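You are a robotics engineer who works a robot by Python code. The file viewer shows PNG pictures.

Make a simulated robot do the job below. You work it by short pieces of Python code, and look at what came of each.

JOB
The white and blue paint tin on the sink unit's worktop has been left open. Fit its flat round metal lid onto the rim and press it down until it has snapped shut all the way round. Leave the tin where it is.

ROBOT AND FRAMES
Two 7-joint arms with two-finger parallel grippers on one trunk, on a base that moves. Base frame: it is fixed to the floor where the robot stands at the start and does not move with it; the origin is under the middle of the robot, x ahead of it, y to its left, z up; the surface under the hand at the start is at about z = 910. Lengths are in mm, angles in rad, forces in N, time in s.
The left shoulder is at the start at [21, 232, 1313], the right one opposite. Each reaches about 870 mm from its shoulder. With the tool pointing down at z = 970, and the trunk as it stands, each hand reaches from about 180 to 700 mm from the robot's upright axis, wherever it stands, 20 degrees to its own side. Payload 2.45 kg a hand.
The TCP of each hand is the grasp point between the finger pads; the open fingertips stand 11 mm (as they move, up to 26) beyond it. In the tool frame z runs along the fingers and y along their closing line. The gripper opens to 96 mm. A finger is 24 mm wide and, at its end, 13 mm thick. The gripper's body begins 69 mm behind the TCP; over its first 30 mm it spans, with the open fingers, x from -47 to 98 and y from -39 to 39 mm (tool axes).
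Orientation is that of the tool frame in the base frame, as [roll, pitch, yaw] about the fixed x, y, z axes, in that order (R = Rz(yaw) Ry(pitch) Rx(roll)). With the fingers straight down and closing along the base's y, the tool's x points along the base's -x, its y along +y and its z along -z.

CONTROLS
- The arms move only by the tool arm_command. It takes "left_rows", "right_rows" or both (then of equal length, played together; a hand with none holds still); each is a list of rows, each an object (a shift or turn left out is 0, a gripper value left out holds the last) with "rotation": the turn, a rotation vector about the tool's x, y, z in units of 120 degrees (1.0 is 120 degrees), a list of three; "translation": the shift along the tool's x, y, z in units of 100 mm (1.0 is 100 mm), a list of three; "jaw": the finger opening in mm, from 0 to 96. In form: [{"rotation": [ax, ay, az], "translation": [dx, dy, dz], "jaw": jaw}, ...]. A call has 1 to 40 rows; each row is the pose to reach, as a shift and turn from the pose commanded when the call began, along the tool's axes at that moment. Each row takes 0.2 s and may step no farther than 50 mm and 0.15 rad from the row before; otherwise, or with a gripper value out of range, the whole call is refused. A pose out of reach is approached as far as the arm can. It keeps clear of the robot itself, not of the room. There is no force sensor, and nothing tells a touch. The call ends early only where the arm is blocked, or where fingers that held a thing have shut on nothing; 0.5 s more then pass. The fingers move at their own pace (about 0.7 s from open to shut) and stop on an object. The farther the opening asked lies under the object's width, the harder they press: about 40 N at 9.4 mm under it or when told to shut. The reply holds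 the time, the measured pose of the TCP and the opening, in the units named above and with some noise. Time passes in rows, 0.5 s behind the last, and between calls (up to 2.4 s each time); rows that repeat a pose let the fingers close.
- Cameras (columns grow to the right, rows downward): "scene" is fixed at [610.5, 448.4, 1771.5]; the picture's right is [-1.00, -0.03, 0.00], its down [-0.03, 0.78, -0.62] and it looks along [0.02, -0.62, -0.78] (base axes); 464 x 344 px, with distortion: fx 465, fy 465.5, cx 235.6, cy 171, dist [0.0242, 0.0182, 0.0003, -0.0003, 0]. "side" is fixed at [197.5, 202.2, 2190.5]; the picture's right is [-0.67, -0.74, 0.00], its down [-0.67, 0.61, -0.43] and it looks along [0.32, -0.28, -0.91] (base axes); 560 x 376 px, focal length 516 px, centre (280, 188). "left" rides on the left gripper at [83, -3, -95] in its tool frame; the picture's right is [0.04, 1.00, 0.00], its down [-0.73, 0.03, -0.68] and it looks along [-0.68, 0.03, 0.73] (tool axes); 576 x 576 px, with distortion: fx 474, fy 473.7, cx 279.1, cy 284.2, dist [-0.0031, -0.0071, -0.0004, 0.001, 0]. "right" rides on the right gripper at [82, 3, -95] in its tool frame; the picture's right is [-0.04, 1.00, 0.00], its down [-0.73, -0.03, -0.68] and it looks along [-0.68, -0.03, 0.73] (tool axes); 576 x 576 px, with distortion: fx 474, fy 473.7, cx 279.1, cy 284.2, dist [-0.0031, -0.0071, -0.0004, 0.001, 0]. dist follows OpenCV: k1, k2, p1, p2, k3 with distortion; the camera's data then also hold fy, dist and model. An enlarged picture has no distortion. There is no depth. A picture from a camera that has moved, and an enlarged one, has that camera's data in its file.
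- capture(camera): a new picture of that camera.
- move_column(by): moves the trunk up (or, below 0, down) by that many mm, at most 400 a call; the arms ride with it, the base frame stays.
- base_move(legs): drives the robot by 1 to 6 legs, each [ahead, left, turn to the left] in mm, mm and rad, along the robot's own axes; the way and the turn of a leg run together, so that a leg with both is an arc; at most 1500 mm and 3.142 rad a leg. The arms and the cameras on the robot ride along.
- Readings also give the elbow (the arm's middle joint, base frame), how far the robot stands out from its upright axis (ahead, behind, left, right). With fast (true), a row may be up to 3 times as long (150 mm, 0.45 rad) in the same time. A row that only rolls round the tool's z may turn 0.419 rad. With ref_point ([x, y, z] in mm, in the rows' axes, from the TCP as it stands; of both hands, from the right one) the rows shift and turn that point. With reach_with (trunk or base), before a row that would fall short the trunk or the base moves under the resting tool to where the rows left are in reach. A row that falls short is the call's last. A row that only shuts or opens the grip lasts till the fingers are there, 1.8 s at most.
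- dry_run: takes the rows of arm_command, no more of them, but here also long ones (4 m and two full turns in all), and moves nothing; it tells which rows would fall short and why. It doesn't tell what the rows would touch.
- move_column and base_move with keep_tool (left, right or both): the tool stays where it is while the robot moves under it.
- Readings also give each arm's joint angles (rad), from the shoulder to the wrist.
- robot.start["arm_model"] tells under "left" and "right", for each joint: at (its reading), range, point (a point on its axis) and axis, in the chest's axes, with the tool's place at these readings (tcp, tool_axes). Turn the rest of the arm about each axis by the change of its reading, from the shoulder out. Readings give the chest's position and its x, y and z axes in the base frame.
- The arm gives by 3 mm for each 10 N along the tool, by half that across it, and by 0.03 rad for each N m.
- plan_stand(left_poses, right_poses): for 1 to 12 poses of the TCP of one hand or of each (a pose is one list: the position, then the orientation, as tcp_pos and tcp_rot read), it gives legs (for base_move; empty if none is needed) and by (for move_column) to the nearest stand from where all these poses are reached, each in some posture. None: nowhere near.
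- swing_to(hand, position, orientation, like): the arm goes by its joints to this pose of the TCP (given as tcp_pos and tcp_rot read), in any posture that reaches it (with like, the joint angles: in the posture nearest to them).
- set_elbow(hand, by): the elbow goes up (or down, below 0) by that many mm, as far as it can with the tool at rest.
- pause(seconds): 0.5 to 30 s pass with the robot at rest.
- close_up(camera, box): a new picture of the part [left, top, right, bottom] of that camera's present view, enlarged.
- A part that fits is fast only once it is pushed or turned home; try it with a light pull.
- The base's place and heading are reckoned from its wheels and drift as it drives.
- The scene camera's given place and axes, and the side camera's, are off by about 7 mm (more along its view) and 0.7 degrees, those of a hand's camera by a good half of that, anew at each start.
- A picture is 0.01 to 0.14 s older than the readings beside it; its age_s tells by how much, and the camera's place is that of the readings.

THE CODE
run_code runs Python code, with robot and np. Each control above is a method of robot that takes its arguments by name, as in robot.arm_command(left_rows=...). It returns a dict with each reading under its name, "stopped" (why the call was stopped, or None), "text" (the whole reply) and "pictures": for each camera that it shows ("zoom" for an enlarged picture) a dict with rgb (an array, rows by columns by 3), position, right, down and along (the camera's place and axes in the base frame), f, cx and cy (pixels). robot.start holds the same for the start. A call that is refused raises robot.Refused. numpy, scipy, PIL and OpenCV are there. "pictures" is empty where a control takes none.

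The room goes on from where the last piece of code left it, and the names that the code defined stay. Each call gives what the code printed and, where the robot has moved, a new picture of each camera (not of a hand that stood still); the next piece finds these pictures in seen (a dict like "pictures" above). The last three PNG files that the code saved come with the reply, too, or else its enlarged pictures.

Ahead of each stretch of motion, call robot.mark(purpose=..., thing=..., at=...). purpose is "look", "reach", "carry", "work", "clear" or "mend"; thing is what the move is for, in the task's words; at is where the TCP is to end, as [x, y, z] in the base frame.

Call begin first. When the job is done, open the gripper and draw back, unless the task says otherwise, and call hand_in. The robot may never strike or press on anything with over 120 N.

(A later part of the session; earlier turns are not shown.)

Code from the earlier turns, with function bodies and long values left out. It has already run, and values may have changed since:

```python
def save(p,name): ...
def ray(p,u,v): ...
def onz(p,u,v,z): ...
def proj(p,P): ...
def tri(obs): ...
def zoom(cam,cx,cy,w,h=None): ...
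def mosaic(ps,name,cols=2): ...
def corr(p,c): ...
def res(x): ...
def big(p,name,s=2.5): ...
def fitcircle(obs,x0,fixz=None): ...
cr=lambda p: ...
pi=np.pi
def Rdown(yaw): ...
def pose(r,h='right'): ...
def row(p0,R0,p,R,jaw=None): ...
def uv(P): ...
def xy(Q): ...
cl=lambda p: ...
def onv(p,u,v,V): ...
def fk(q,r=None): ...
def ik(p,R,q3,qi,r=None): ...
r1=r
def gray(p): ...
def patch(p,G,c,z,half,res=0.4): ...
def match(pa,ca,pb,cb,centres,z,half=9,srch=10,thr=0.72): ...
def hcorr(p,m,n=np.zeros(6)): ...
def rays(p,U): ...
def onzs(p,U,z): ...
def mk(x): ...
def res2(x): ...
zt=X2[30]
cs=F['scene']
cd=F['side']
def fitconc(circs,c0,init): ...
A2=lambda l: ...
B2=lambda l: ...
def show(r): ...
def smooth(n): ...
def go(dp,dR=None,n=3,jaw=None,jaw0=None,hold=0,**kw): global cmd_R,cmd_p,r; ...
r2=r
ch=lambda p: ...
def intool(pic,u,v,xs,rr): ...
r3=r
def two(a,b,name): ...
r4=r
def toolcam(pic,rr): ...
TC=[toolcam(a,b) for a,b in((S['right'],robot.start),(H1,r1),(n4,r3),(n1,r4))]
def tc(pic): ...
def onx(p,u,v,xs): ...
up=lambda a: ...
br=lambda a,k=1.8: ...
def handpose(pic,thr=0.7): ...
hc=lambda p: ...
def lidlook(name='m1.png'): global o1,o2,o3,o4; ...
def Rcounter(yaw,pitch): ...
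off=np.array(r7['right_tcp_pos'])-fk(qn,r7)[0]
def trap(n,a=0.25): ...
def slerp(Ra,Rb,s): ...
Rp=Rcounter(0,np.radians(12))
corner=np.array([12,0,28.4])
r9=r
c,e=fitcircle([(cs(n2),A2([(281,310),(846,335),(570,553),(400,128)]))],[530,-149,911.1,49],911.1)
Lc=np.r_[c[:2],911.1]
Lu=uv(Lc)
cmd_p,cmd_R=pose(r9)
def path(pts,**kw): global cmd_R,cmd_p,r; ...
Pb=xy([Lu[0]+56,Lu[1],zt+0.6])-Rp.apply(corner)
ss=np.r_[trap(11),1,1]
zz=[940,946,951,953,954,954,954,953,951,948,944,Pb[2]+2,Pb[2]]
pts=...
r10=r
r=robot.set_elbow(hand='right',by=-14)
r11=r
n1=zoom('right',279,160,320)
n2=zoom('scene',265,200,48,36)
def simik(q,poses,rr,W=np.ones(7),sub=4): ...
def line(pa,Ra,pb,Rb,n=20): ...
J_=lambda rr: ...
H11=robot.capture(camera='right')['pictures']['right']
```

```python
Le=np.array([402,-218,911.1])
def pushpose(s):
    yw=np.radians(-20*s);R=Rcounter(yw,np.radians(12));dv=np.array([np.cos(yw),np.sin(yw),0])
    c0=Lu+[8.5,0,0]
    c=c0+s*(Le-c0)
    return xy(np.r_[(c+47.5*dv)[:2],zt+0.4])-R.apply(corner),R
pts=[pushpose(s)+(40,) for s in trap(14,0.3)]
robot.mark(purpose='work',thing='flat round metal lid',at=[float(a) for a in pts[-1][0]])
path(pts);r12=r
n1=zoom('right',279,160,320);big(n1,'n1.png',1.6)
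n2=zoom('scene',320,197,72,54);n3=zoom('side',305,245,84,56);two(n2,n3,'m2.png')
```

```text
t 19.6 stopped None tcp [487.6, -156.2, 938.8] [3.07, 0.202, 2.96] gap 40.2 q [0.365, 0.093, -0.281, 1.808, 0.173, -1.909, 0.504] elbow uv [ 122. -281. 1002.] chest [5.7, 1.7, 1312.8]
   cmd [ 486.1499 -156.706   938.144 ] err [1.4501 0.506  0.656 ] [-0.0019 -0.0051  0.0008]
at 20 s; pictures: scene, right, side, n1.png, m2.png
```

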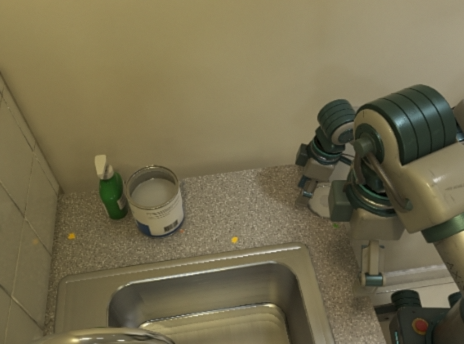

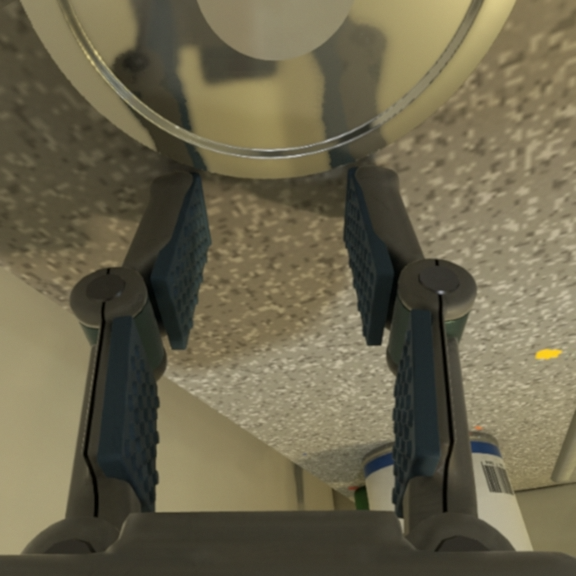

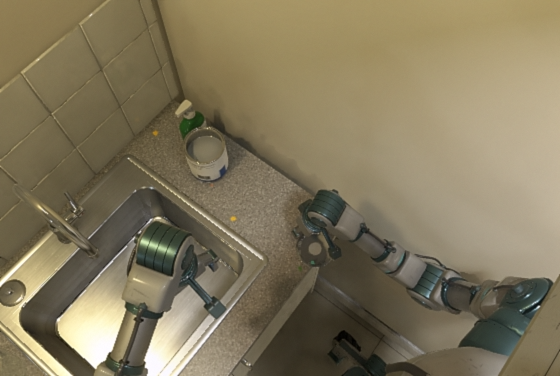

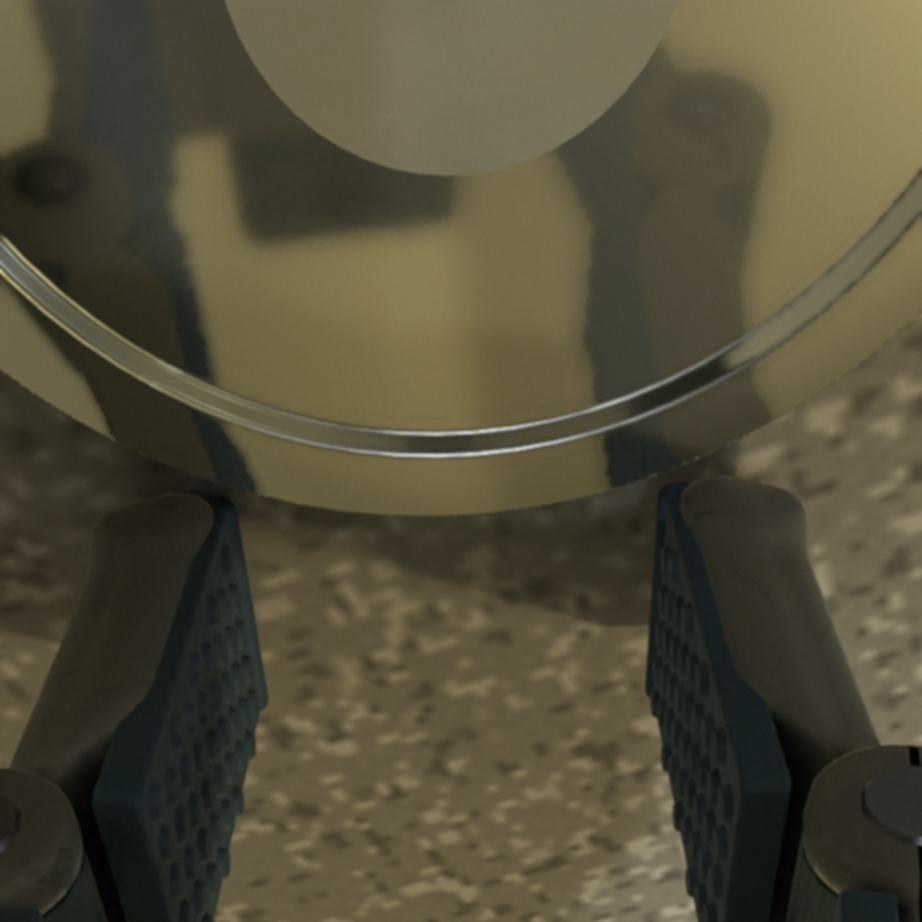

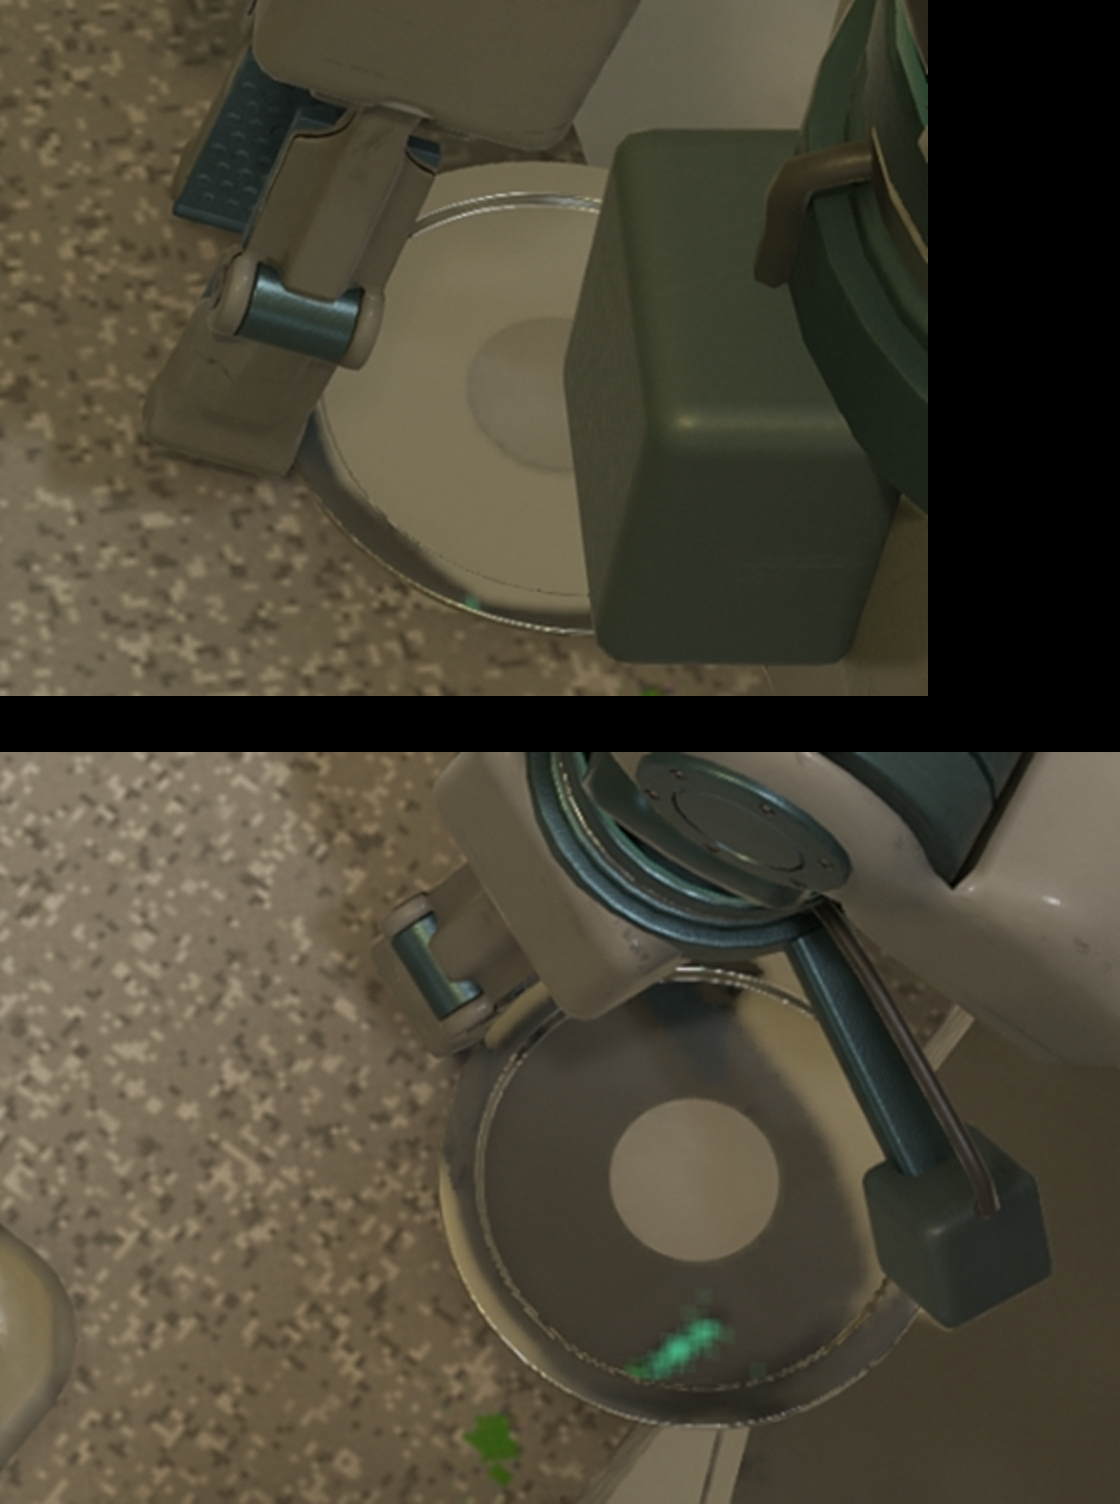

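```python
c,e=fitcircle([(cd(n3),B2([(440,1180),(700,1428),(520,1355),(880,1362),(480,1035)])),(cs(n2),A2([(570,633),(400,580),(530,162)]))],[430,-149,911.1,49],911.1);print(c,e)
Lc=np.r_[c[:2],911.1];Lu=uv(Lc);print(Lu,uv(onz(cd(n3),*B2([(694.5,1180)])[0],909.6)))
print('edge',[uv(onz(cd(n3),*B2([p_])[0],zt)).round(1) for p_ in[(960,1005),(925,1050),(580,1500)]],uv(onz(cs(n2),585/2,163/2,zt)),uv(onz(cs(n2),770/2,690/2,zt)))
tip=np.array([0,0,27.])
Rh=Rcounter(-pi/2,pi/2)
T0=uv(cmd_p+cmd_R.apply(tip));T1=np.array([Lu[0]-49.5-18,Lu[1],909.4]);print(T0,T1)
def bez(Ps,s):
    Ps=[np.array(p,float) for p in Ps]
    while len(Ps)>1:Ps=[a+s*(b-a) for a,b in zip(Ps[:-1],Ps[1:])]
    return Ps[0]
N=18
ss=trap(N,0.2);sr=np.r_[0,trap(N-2,0.18),1]
pts=[]
for s,t in zip(ss,sr):
    R=slerp(cmd_R,Rh,t);T=bez([T0,T0+[12,0,55],[T1[0]+10,T1[1],990],[T1[0]-25,T1[1],950],T1],s)
    pts.append((xy(T)-R.apply(tip),R,40-12*t))
def predict(pts,rr,extra=None):
    qs=simik(J_(rr),[(P,R) for P,R,_ in pts],rr)
    for (P,R,j),q in zip(pts,qs):
        o=fk(q,rr);cs_=np.array([uv(P+R.apply([a,b*(j/2+13),27])) for a in(-12,12) for b in(-1,1)]);lo=cs_[cs_[:,2].argmin()]
        print(q.round(2),'elbow',uv(o[2][3]).round(0),'wrist',uv(o[2][5]).round(0),'low tip',lo.round(0),'cam',uv(P+R.apply([98,0,-80])).round(0))
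predict(pts,r12)
print(robot.dry_run(right_rows=[row(cmd_p,cmd_R,P,R,j) for P,R,j in pts])['text'])
```

```text
[ 434.6457 -143.8255  911.1      49.5456] 0.4257600023699392
[ 403.2567 -216.7641  911.1   ] [ 403.1601 -216.8368  909.6   ]
edge [array([ 383.4, -277.9,  907.6]), array([ 383.5, -266.2,  907.6]), array([ 383.4, -153.2,  907.6])] [ 385.0074 -265.9039  907.6201] [ 384.5962 -154.5539  907.6201]
[ 457.3742 -238.3502  911.734 ] [ 335.7567 -216.7641  909.4   ]
[ 0.37  0.09 -0.28  1.8   0.17 -1.92  0.51] elbow [ 124. -280. 1005.] wrist [ 406. -237. 1146.] low tip [ 436. -265.  909.] cam [ 345. -205.  999.]
[ 0.37  0.09 -0.27  1.82  0.18 -1.92  0.51] elbow [ 123. -279. 1004.] wrist [ 402. -239. 1152.] low tip [ 436. -265.  915.] cam [ 345. -205. 1004.]
[ 0.34  0.08 -0.24  1.88  0.19 -1.91  0.53] elbow [ 115. -277. 1000.] wrist [ 390. -246. 1158.] low tip [ 433. -263.  922.] cam [ 340. -203. 1009.]
[ 0.28  0.07 -0.18  1.98  0.21 -1.87  0.57] elbow [  96. -271.  992.] wrist [ 364. -255. 1163.] low tip [ 425. -259.  930.] cam [ 329. -201. 1014.]
[ 0.19  0.05 -0.13  2.09  0.24 -1.81  0.6 ] elbow [  69. -262.  983.] wrist [ 332. -264. 1162.] low tip [ 414. -254.  936.] cam [ 313. -196. 1015.]
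[ 0.09  0.03 -0.08  2.19  0.26 -1.72  0.63] elbow [  36. -250.  975.] wrist [ 297. -270. 1156.] low tip [ 400. -248.  940.] cam [ 295. -190. 1014.]
[-0.03  0.   -0.03  2.28  0.29 -1.61  0.65] elbow [  -1. -235.  970.] wrist [ 261. -273. 1146.] low tip [ 385. -242.  941.] cam [ 277. -184. 1011.]
[-0.16 -0.03  0.01  2.35  0.33 -1.47  0.65] elbow [ -42. -217.  970.] wrist [ 226. -275. 1131.] low tip [ 370. -236.  941.] cam [ 260. -177. 1005.]
[-0.29 -0.07  0.05  2.4   0.38 -1.3   0.64] elbow [ -84. -196.  977.] wrist [ 194. -273. 1112.] low tip [ 356. -231.  939.] cam [ 244. -169.  997.]
[-0.42 -0.11  0.08  2.41  0.47 -1.11  0.61] elbow [-124. -177.  990.] wrist [ 164. -270. 1089.] low tip [ 344. -225.  935.] cam [ 231. -161.  988.]
[-0.53 -0.14  0.08  2.39  0.58 -0.91  0.56] elbow [-157. -163. 1005.] wrist [ 139. -265. 1063.] low tip [ 334. -220.  929.] cam [ 220. -153.  977.]
[-0.62 -0.13  0.07  2.34  0.72 -0.69  0.48] elbow [-184. -160. 1019.] wrist [ 119. -257. 1034.] low tip [ 327. -216.  922.] cam [ 214. -145.  965.]
[-0.68 -0.08  0.02  2.27  0.91 -0.46  0.39] elbow [-204. -173. 1028.] wrist [ 104. -248. 1003.] low tip [ 324. -212.  914.] cam [ 211. -137.  951.]
[-0.69  0.08 -0.1   2.17  1.18 -0.14  0.26] elbow [-217. -223. 1031.] wrist [  95. -236.  971.] low tip [ 324. -209.  905.] cam [ 213. -130.  938.]
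[-0.58  0.41 -0.39  2.07  1.3   0.34  0.35] elbow [-193. -330. 1032.] wrist [  93. -225.  942.] low tip [ 328. -206.  895.] cam [ 219. -124.  925.]
[-0.53  0.44 -0.47  2.    1.21  0.47  0.5 ] elbow [-179. -340. 1028.] wrist [  95. -218.  923.] low tip [ 332. -205.  888.] cam [ 224. -120.  916.]
[-0.51  0.44 -0.5   1.97  1.18  0.51  0.55] elbow [-173. -342. 1025.] wrist [  98. -215.  915.] low tip [ 335. -229.  884.] cam [ 228. -119.  911.]
[-0.5   0.44 -0.5   1.96  1.18  0.51  0.55] elbow [-172. -342. 1024.] wrist [  99. -215.  913.] low tip [ 336. -229.  882.] cam [ 229. -119.  909.]
every row is in reach
at 20 s; pictures: scene, side
```

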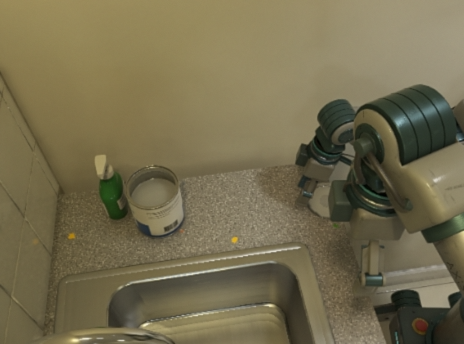

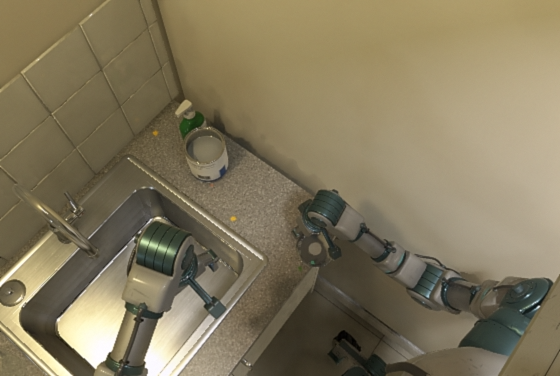

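```python
Pg=xy(T1)-Rh.apply(tip)
for q3 in(-0.25,-0.2,-0.15,-0.1,-0.05):
    q,e=ik(Pg,Rh,q3,np.array([-0.6,0,q3,1.95,0,0.3,1.57]),r12)
    qs=simik(q,line(Pg,Rh,Pg+xy([35,0,0]),Rh,5)+line(Pg+xy([35,0,0]),Rh,Pg+xy([35,0,30]),Rh,5),r12)
    print(q.round(3),round(e,2),uv(fk(q,r12)[2][3]).round(0),fk(q,r12)[2][3].round(0),'->',uv(fk(qs[4],r12)[2][3]).round(0),qs[-1].round(2),uv(fk(qs[-1],r12)[2][3]).round(0))
qg,e=ik(Pg,Rh,-0.17,np.array([-0.6,0,-0.17,1.95,0,0.3,1.57]),r12)
def jpath(qa,qb,rr,j=30,n=10):
    for s in np.linspace(0,1,n+1):
        q=qa+s*(qb-qa);o=fk(q,rr);P=o[0]+off;R=o[1]
        cs_=np.array([uv(P+R.apply([a,b*(j/2+13),27])) for a in(-12,12) for b in(-1,1)]);lo=cs_[cs_[:,2].argmin()]
        print(round(s,1),'elbow',uv(o[2][3]).round(0),'wrist',uv(o[2][5]).round(0),'tcp',uv(P).round(0),'low tip',lo.round(0),'cam',uv(P+R.apply([98,0,-80])).round(0))
qs=simik(J_(r12),[(P,R) for P,R,_ in pts],r12)
for k in(4,7,9):
    print(k);jpath(qs[k],qg,r12)
```

```text
[-0.612  0.178 -0.25   1.961  0.499  0.279  1.086] 0.0 [-199. -255. 1020.] [-152. -285. 1020.] -> [-170. -247. 1004.] [-0.55  0.11 -0.21  2.02  0.5   0.12  1.05] [-178. -235. 1007.]
[-0.626  0.116 -0.2    1.961  0.222  0.254  1.33 ] 0.0 [-201. -234. 1020.] [-157. -266. 1020.] -> [-171. -231. 1004.] [-0.56  0.08 -0.19  2.02  0.22  0.11  1.32] [-178. -225. 1007.]
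[-0.637  0.051 -0.15   1.961 -0.093  0.25   1.612] 0.0 [-201. -214. 1021.] [-161. -245. 1021.] -> [-171. -214. 1005.] [-0.56  0.05 -0.16  2.02 -0.09  0.11  1.62] [-178. -215. 1008.]
[-0.646 -0.015 -0.1    1.961 -0.398  0.267  1.884] 0.0 [-200. -192. 1022.] [-163. -224. 1022.] -> [-170. -197. 1006.] [-0.57  0.01 -0.14  2.02 -0.4   0.12  1.91] [-178. -205. 1008.]
[-0.651 -0.082 -0.05   1.961 -0.654  0.303  2.105] 0.0 [-197. -171. 1024.] [-164. -203. 1024.] -> [-168. -180. 1007.] [-0.57 -0.02 -0.12  2.02 -0.67  0.14  2.15] [-177. -194. 1009.]
4
0.0 elbow [  69. -262.  983.] wrist [ 332. -264. 1162.] tcp [ 425. -237.  974.] low tip [ 415. -251.  937.] cam [ 313. -196. 1015.]
0.1 elbow [  41. -258.  976.] wrist [ 320. -261. 1130.] tcp [ 434. -235.  953.] low tip [ 427. -246.  915.] cam [ 323. -184.  986.]
0.2 elbow [  14. -254.  972.] wrist [ 306. -257. 1099.] tcp [ 439. -234.  936.] low tip [ 434. -241.  896.] cam [ 330. -173.  961.]
0.3 elbow [ -14. -250.  970.] wrist [ 288. -254. 1069.] tcp [ 439. -233.  921.] low tip [ 438. -238.  880.] cam [ 334. -164.  940.]
0.4 elbow [ -42. -246.  970.] wrist [ 268. -249. 1040.] tcp [ 434. -233.  909.] low tip [ 437. -235.  869.] cam [ 334. -156.  923.]
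0.5 elbow [ -70. -242.  973.] wrist [ 246. -244. 1013.] tcp [ 425. -232.  901.] low tip [ 431. -231.  861.] cam [ 329. -149.  910.]
0.6 elbow [ -98. -237.  978.] wrist [ 220. -239.  988.] tcp [ 410. -231.  896.] low tip [ 422. -228.  857.] cam [ 320. -143.  902.]
0.7 elbow [-125. -233.  985.] wrist [ 193. -234.  966.] tcp [ 392. -229.  894.] low tip [ 407. -224.  857.] cam [ 305. -137.  898.]
0.8 elbow [-151. -229.  995.] wrist [ 163. -228.  946.] tcp [ 368. -226.  896.] low tip [ 388. -218.  861.] cam [ 285. -131.  898.]
0.9 elbow [-177. -226. 1007.] wrist [ 132. -222.  928.] tcp [ 341. -222.  901.] low tip [ 364. -212.  869.] cam [ 260. -125.  902.]
1.0 elbow [-201. -222. 1020.] wrist [  99. -215.  913.] tcp [ 309. -217.  909.] low tip [ 336. -229.  881.] cam [ 229. -119.  909.]
7
0.0 elbow [ -42. -217.  970.] wrist [ 226. -275. 1131.] tcp [ 372. -232.  983.] low tip [ 371. -235.  943.] cam [ 260. -177. 1005.]
0.1 elbow [ -59. -217.  972.] wrist [ 224. -270. 1108.] tcp [ 381. -236.  970.] low tip [ 382. -238.  930.] cam [ 274. -171.  989.]
0.2 elbow [ -76. -217.  974.] wrist [ 219. -265. 1085.] tcp [ 387. -240.  959.] low tip [ 390. -240.  918.] cam [ 285. -166.  973.]
0.3 elbow [ -92. -218.  977.] wrist [ 212. -260. 1062.] tcp [ 389. -244.  948.] low tip [ 396. -242.  907.] cam [ 293. -162.  959.]
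0.4 elbow [-109. -218.  981.] wrist [ 202. -255. 1038.] tcp [ 388. -246.  938.] low tip [ 398. -243.  898.] cam [ 297. -158.  947.]
0.5 elbow [-125. -219.  986.] wrist [ 191. -249. 1015.] tcp [ 384. -246.  929.] low tip [ 396. -242.  891.] cam [ 297. -154.  935.]
0.6 elbow [-141. -219.  991.] wrist [ 177. -242.  993.] tcp [ 376. -244.  922.] low tip [ 391. -239.  885.] cam [ 293. -149.  926.]
0.7 elbow [-156. -220.  997.] wrist [ 161. -236.  971.] tcp [ 364. -241.  916.] low tip [ 383. -234.  881.] cam [ 284. -143.  919.]
0.8 elbow [-172. -221. 1004.] wrist [ 142. -229.  951.] tcp [ 349. -235.  912.] low tip [ 371. -227.  879.] cam [ 270. -136.  914.]
0.9 elbow [-186. -221. 1012.] wrist [ 121. -222.  931.] tcp [ 331. -227.  910.] low tip [ 355. -217.  879.] cam [ 252. -128.  911.]
1.0 elbow [-201. -222. 1020.] wrist [  99. -215.  913.] tcp [ 309. -217.  909.] low tip [ 336. -229.  881.] cam [ 229. -119.  909.]
9
0.0 elbow [-124. -177.  990.] wrist [ 164. -270. 1089.] tcp [ 338. -227.  976.] low tip [ 344. -225.  936.] cam [ 231. -161.  988.]
0.1 elbow [-132. -182.  992.] wrist [ 165. -266. 1071.] tcp [ 345. -235.  965.] low tip [ 353. -231.  925.] cam [ 244. -159.  976.]
0.2 elbow [-140. -186.  994.] wrist [ 164. -261. 1054.] tcp [ 349. -241.  955.] low tip [ 359. -237.  916.] cam [ 255. -158.  965.]
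0.3 elbow [-148. -190.  996.] wrist [ 161. -255. 1036.] tcp [ 352. -246.  946.] low tip [ 364. -242.  907.] cam [ 263. -157.  954.]
0.4 elbow [-156. -195.  999.] wrist [ 157. -250. 1018.] tcp [ 353. -249.  937.] low tip [ 366. -244.  899.] cam [ 268. -155.  945.]
0.5 elbow [-164. -199. 1002.] wrist [ 152. -244. 1000.] tcp [ 351. -250.  930.] low tip [ 367. -244.  893.] cam [ 270. -152.  936.]
0.6 elbow [-171. -204. 1005.] wrist [ 144. -238.  982.] tcp [ 347. -248.  924.] low tip [ 366. -242.  888.] cam [ 269. -148.  928.]
0.7 elbow [-179. -208. 1009.] wrist [ 135. -232.  964.] tcp [ 341. -244.  919.] low tip [ 362. -237.  885.] cam [ 265. -143.  922.]
0.8 elbow [-186. -213. 1012.] wrist [ 125. -227.  947.] tcp [ 333. -237.  915.] low tip [ 356. -229.  883.] cam [ 257. -136.  917.]
0.9 elbow [-194. -217. 1016.] wrist [ 112. -221.  930.] tcp [ 322. -228.  912.] low tip [ 347. -218.  882.] cam [ 245. -128.  913.]
1.0 elbow [-201. -222. 1020.] wrist [  99. -215.  913.] tcp [ 309. -217.  909.] low tip [ 336. -229.  881.] cam [ 229. -119.  909.]
at 20 s; pictures: none, as the robot has not moved
```

```python
N=12
ss=trap(N,0.2);sr=np.r_[0,trap(N-1,0.15)]
Tm=np.array([318,T1[1],938])
pts=[]
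for s,t in zip(ss,sr):
    R=Rcounter(np.radians(-20-55*t),np.radians(12+52*t));T=bez([T0,T0+[12,0,55],[390,T1[1],972],Tm],s)
    pts.append((xy(T)-R.apply(tip),R,40-14*t))
print(max((a[1]*b[1].inv()).magnitude() for a,b in zip(pts[1:],pts[:-1])))
predict(pts,r12)
qs=simik(J_(r12),[(P,R) for P,R,_ in pts],r12)
jpath(qs[-1],qg,r12,26)
print(robot.dry_run(right_rows=[row(cmd_p,cmd_R,P,R,j) for P,R,j in pts])['text'],Rh.as_euler('xyz'))
```

```text
0.1401463112622433
[ 0.37  0.09 -0.28  1.8   0.17 -1.92  0.51] elbow [ 125. -280. 1005.] wrist [ 406. -237. 1148.] low tip [ 436. -265.  911.] cam [ 346. -205. 1001.]
[ 0.37  0.08 -0.27  1.84  0.16 -1.93  0.53] elbow [ 123. -278. 1004.] wrist [ 400. -236. 1156.] low tip [ 436. -264.  919.] cam [ 345. -202. 1007.]
[ 0.31  0.07 -0.25  1.93  0.13 -1.89  0.6 ] elbow [ 108. -271.  997.] wrist [ 377. -235. 1163.] low tip [ 431. -259.  930.] cam [ 338. -192. 1011.]
[ 0.24  0.05 -0.23  2.04  0.08 -1.84  0.68] elbow [  85. -262.  987.] wrist [ 348. -232. 1165.] low tip [ 422. -254.  936.] cam [ 328. -181. 1011.]
[ 0.15  0.04 -0.22  2.15  0.04 -1.76  0.75] elbow [  56. -252.  979.] wrist [ 315. -229. 1161.] low tip [ 410. -247.  940.] cam [ 315. -170. 1009.]
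[ 0.03  0.02 -0.21  2.24  0.   -1.66  0.82] elbow [  19. -239.  972.] wrist [ 281. -226. 1153.] low tip [ 395. -240.  941.] cam [ 300. -159. 1005.]
[-0.1  -0.   -0.2   2.33 -0.03 -1.52  0.88] elbow [ -24. -225.  970.] wrist [ 245. -223. 1140.] low tip [ 378. -234.  940.] cam [ 284. -149. 1000.]
[-0.25 -0.02 -0.18  2.39 -0.05 -1.35  0.94] elbow [ -73. -210.  974.] wrist [ 208. -220. 1123.] low tip [ 360. -227.  936.] cam [ 266. -140.  992.]
[-0.41 -0.04 -0.17  2.43 -0.04 -1.13  1.  ] elbow [-124. -196.  987.] wrist [ 172. -217. 1101.] low tip [ 341. -221.  929.] cam [ 247. -132.  983.]
[-0.56 -0.04 -0.15  2.44 -0.   -0.89  1.05] elbow [-173. -186. 1008.] wrist [ 137. -216. 1076.] low tip [ 321. -216.  921.] cam [ 227. -126.  973.]
[-0.66 -0.04 -0.13  2.41  0.05 -0.67  1.09] elbow [-203. -182. 1026.] wrist [ 112. -215. 1053.] low tip [ 309. -213.  915.] cam [ 215. -123.  965.]
[-0.69 -0.04 -0.13  2.4   0.08 -0.6   1.11] elbow [-212. -182. 1032.] wrist [ 104. -215. 1044.] low tip [ 306. -212.  913.] cam [ 211. -122.  962.]
0.0 elbow [-212. -182. 1032.] wrist [ 104. -215. 1044.] tcp [ 294. -217.  950.] low tip [ 306. -212.  913.] cam [ 211. -122.  962.]
0.1 elbow [-211. -186. 1030.] wrist [ 106. -214. 1031.] tcp [ 299. -217.  945.] low tip [ 313. -212.  908.] cam [ 217. -121.  956.]
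0.2 elbow [-210. -190. 1029.] wrist [ 107. -213. 1018.] tcp [ 304. -217.  940.] low tip [ 319. -211.  905.] cam [ 223. -121.  949.]
0.3 elbow [-209. -194. 1028.] wrist [ 108. -213. 1005.] tcp [ 308. -218.  936.] low tip [ 325. -211.  901.] cam [ 227. -120.  944.]
0.4 elbow [-208. -198. 1027.] wrist [ 108. -213.  991.] tcp [ 311. -218.  932.] low tip [ 329. -210.  898.] cam [ 231. -119.  938.]
0.5 elbow [-207. -202. 1026.] wrist [ 108. -212.  978.] tcp [ 313. -218.  927.] low tip [ 333. -210.  895.] cam [ 233. -119.  933.]
0.6 elbow [-206. -206. 1024.] wrist [ 107. -212.  965.] tcp [ 314. -217.  923.] low tip [ 335. -209.  892.] cam [ 235. -119.  928.]
0.7 elbow [-205. -210. 1023.] wrist [ 106. -213.  952.] tcp [ 314. -217.  920.] low tip [ 337. -208.  889.] cam [ 235. -118.  923.]
0.8 elbow [-203. -214. 1022.] wrist [ 104. -213.  939.] tcp [ 313. -217.  916.] low tip [ 338. -207.  887.] cam [ 234. -118.  918.]
0.9 elbow [-202. -218. 1021.] wrist [ 101. -214.  926.] tcp [ 311. -217.  913.] low tip [ 337. -206.  885.] cam [ 232. -118.  914.]
1.0 elbow [-201. -222. 1020.] wrist [  99. -215.  913.] tcp [ 309. -217.  909.] low tip [ 336. -229.  883.] cam [ 229. -119.  909.]
every row is in reach [ 1.5708 -0.      1.7445]
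at 20 s; pictures: scene, side
```

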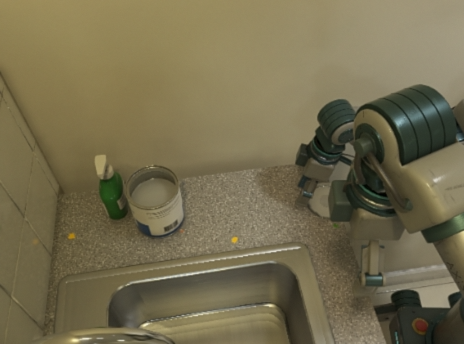

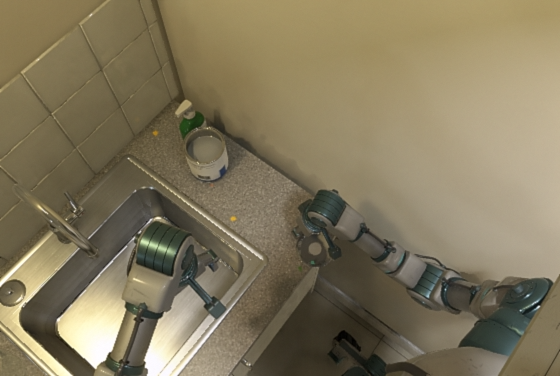

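```python
G=xy([Lu[0]-49.5+17,Lu[1],909.4])-Rh.apply(tip)
robot.mark(purpose='reach',thing='flat round metal lid',at=[float(a) for a in G])
path(pts);r13=r
assert not r['stopped']
off=np.array(r13['right_tcp_pos'])-fk(J_(r13),r13)[0];print(off)
qg,e=ik(Pg,Rh,-0.17,qg,r13)
mx=max(uv(fk(J_(r13)+s*(qg-J_(r13)),r13)[0]+off)[0] for s in np.linspace(0,1,11));print('max tcp u',mx)
if mx<319:
    r=robot.swing_to(hand='right',position=[float(a) for a in Pg],orientation=[float(a) for a in Rh.as_euler('xyz')],like=[float(a) for a in qg]);show(r)
    cmd_p=Pg.copy();cmd_R=Rh;r14=r;print(cmd_p)
n1=zoom('right',300,170,330);big(n1,'n1.png',1.6)
n2=zoom('scene',320,197,72,54);n3=zoom('side',322,258,84,56);two(n2,n3,'m2.png')
```

```text
t 22.5 stopped None tcp [327.4, -161.8, 949.9] [2.038, 0.235, 1.863] gap 27.3 q [-0.691, -0.051, -0.113, 2.393, 0.105, -0.597, 1.07] elbow uv [-211. -176. 1030.] chest [3.9, 1.1, 1311.1]
   cmd [ 326.7689 -162.75    949.836 ] err [0.6311 0.95   0.064 ] [-0.0001 -0.0004  0.0017]
[ 3.799   1.5201 -2.8804]
max tcp u 313.8932050819763
t 24.0 stopped None tcp [341.9, -159.7, 909.7] [1.568, 0.002, 1.74] gap 27.3 q [-0.628, 0.094, -0.182, 1.955, 0.124, 0.258, 1.417] elbow uv [-202. -229. 1018.] chest [3.7, 0.9, 1312.8]
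[ 341.5671 -160.154   909.4   ]
at 24 s; pictures: scene, right, side, n1.png, m2.png
```

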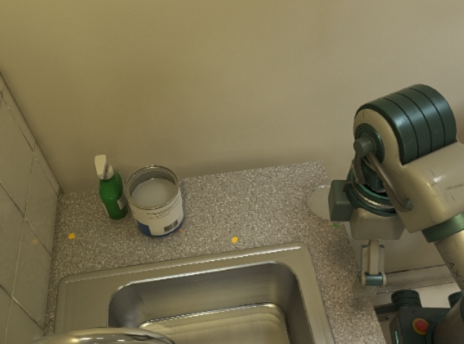

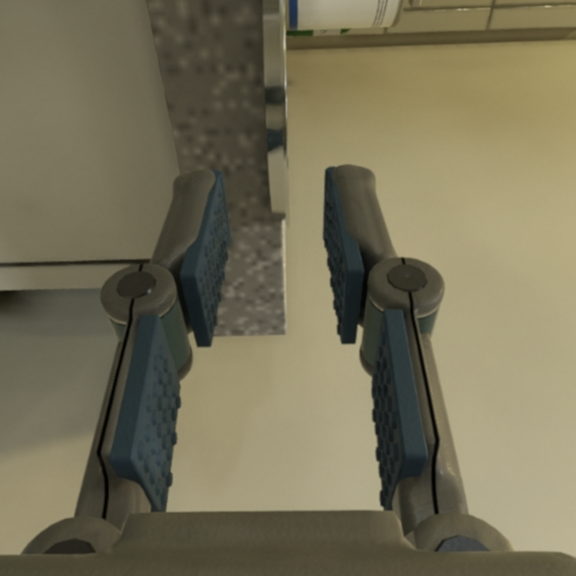

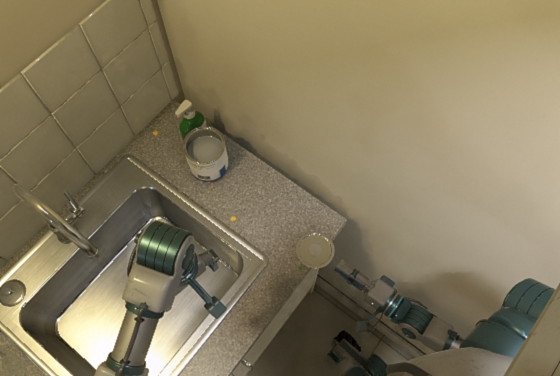

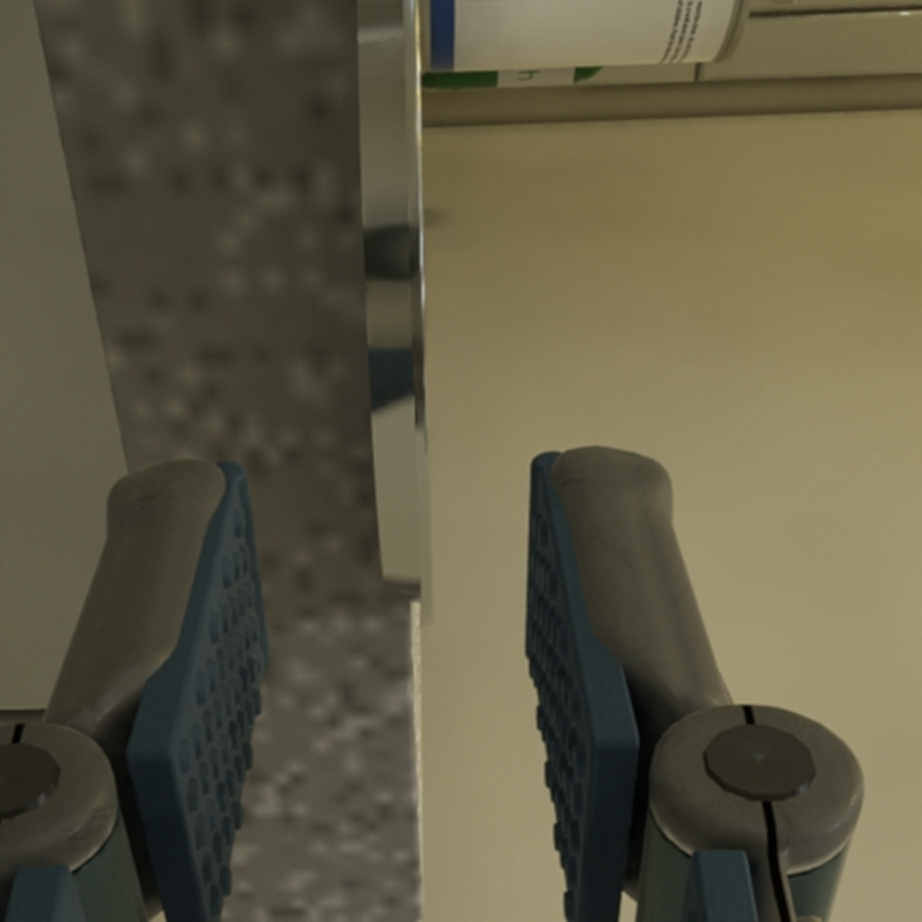

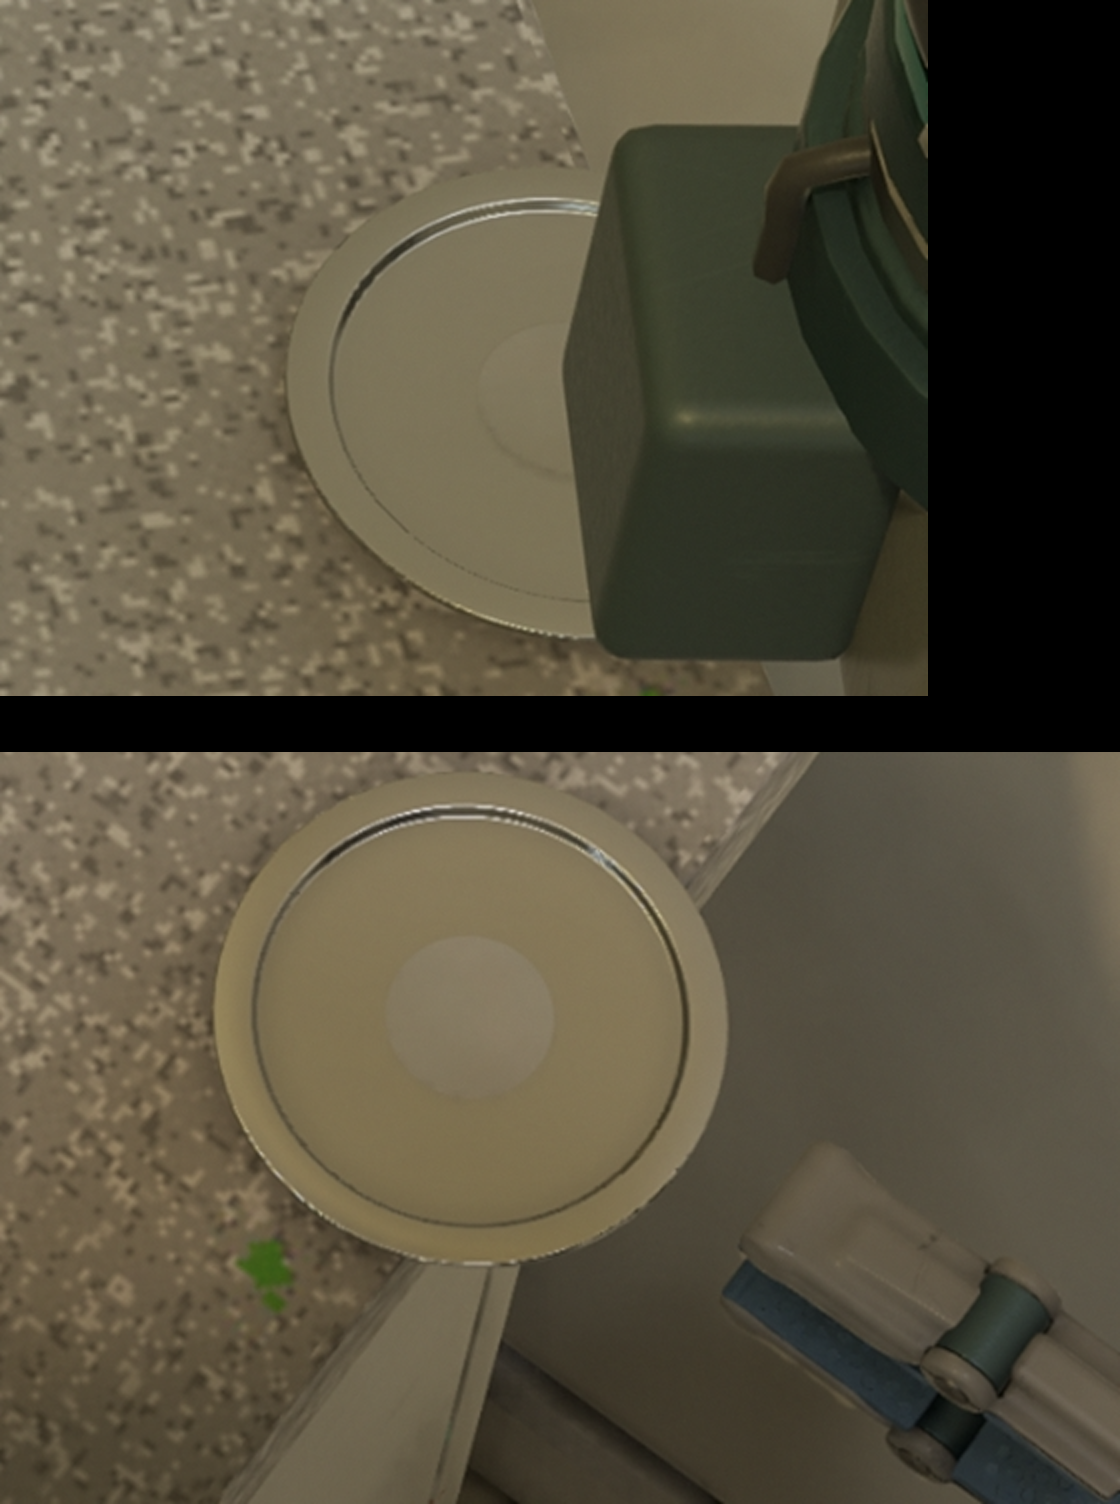

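```python
c,e=fitcircle([(cd(n3),B2([(214,1015),(728,1020),(468,772),(475,1265),(290,1188),(660,1187)])),(cs(n2),A2([(287,380),(570,637),(545,167),(400,575)]))],[430,-149,911.1,49]);print(c,e)
Lc=np.r_[c[:2],911.1];Lu=uv(Lc);print(Lu)
o1=zoom('right',278,195,96);o2=zoom('right',278,60,96);o3=zoom('right',270,300,96);o4=zoom('right',278,125,96)
mosaic([br(a,1.4) for a in(o1,o2,o3,o4)],'m1.png')
def uvray(p,u,v):
    o,d=ray(p,u,v);return uv(o),uv(d)
def oncyl(p,u,v,c,rad):
    o,d=uvray(p,u,v);a=d[:2]@d[:2];b=(o[:2]-c[:2])@d[:2];cc=((o[:2]-c[:2])**2).sum()-rad**2
    t=(-b-np.sqrt(max(b*b-a*cc,0)))/a;return o+t*d
def onu(p,u,v,U):
    o,d=uvray(p,u,v);return o+d*(U-o[0])/d[0]
hp=ch(n1);print(uv(hp['position']))
print('lid top',oncyl(hp,426/1.6,300/1.6,Lu,49.5),'flange under',oncyl(hp,413/1.6,300/1.6,Lu,49.5),'plug bottom',oncyl(hp,366/1.6,300/1.6,Lu,46),oncyl(hp,358/1.6,20/1.6,Lu,46),oncyl(hp,383/1.6,590/1.6,Lu,46))
print('worktop top',onu(hp,411/1.6,620/1.6,384),onu(hp,417/1.6,900/1.6,384),'bottom',onu(hp,40/1.6,0,384),onu(hp,127/1.6,465/1.6,384))
print('tips',onx(tc(n1),233/1.6,480/1.6,11.2),onx(tc(n1),546/1.6,470/1.6,11.2))
```

```text
[ 432.9414 -142.908   910.5979   49.3111] 0.1480203519597468
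[ 401.7366 -215.5659  911.1   ]
[ 220.2529 -140.6395  912.6094]
lid top [ 355.3749 -198.2211  912.762 ] flange under [ 355.3899 -198.1811  911.4031] plug bottom [ 358.6687 -199.4058  906.3414] [ 376.7896 -176.9182  906.3061] [ 362.5016 -239.5787  906.2985]
worktop top [ 384.     -260.1897  909.3636] [ 384.     -324.0695  908.5152] bottom [ 384.     -175.4477  871.345 ] [ 384.     -232.4119  870.7528]
tips [ 11.2    -14.8732  23.4507] [11.2    15.4813 23.3783]
at 24 s; pictures: m1.png
```

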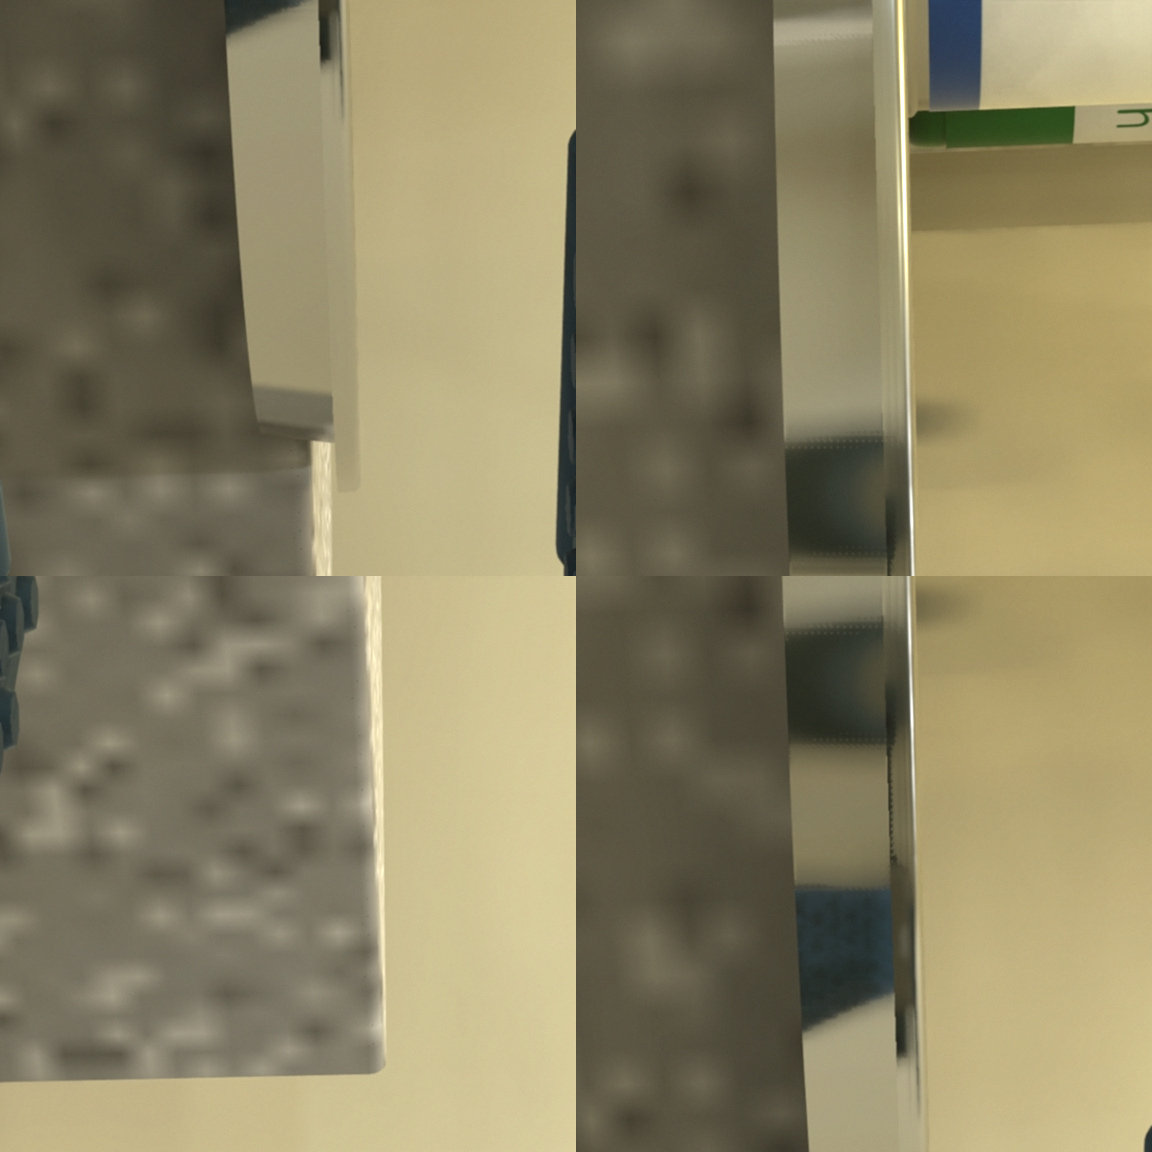

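```python
G=xy([Lu[0]-49.5+17,Lu[1],912.0])-Rh.apply(tip)
pts=[(cmd_p+(G-cmd_p)*[s,s,min(1,2*s)],Rh,j) for s,j in zip(smooth(5),(27,27,23,20,20))]+[(G,Rh,0)]
predict(pts,r14)
robot.mark(purpose='reach',thing='flat round metal lid',at=[float(a) for a in G])
path(pts);r15=r
n1=zoom('right',279,150,300);big(n1,'n1.png',1.6)
n2=zoom('scene',320,197,72,54);n3=zoom('side',322,258,84,56);two(n2,n3,'m2.png')
```

```text
[-0.62  0.1  -0.18  1.95  0.13  0.24  1.42] elbow [-199. -230. 1018.] wrist [ 102. -217.  913.] low tip [ 339. -229.  883.] cam [ 232. -119.  910.]
[-0.59  0.09 -0.18  1.95  0.13  0.23  1.42] elbow [-192. -229. 1014.] wrist [ 110. -217.  914.] low tip [ 348. -228.  885.] cam [ 241. -118.  911.]
[-0.57  0.08 -0.18  1.94  0.13  0.21  1.42] elbow [-184. -228. 1009.] wrist [ 120. -217.  915.] low tip [ 357. -228.  888.] cam [ 250. -118.  912.]
[-0.55  0.08 -0.18  1.93  0.13  0.2   1.42] elbow [-177. -227. 1006.] wrist [ 128. -217.  915.] low tip [ 366. -228.  889.] cam [ 259. -118.  912.]
[-0.54  0.08 -0.19  1.92  0.13  0.19  1.42] elbow [-174. -227. 1004.] wrist [ 132. -216.  915.] low tip [ 369. -228.  889.] cam [ 262. -118.  912.]
[-0.54  0.08 -0.19  1.92  0.13  0.19  1.42] elbow [-174. -227. 1004.] wrist [ 132. -216.  915.] low tip [ 369. -228.  899.] cam [ 262. -118.  912.]
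t 26.5 stopped None tcp [374.2, -153.7, 909.9] [1.572, 0.001, 1.746] gap 3.4 q [-0.536, 0.079, -0.187, 1.922, 0.133, 0.199, 1.41] elbow uv [-171. -229. 1006.] chest [3.8, 1.0, 1312.8]
   cmd [ 374.3364 -153.1889  912.    ] err [-0.1364 -0.5111 -2.1   ] [-0.0012  0.001   0.0015]
at 27 s; pictures: scene, right, side, n1.png, m2.png
```

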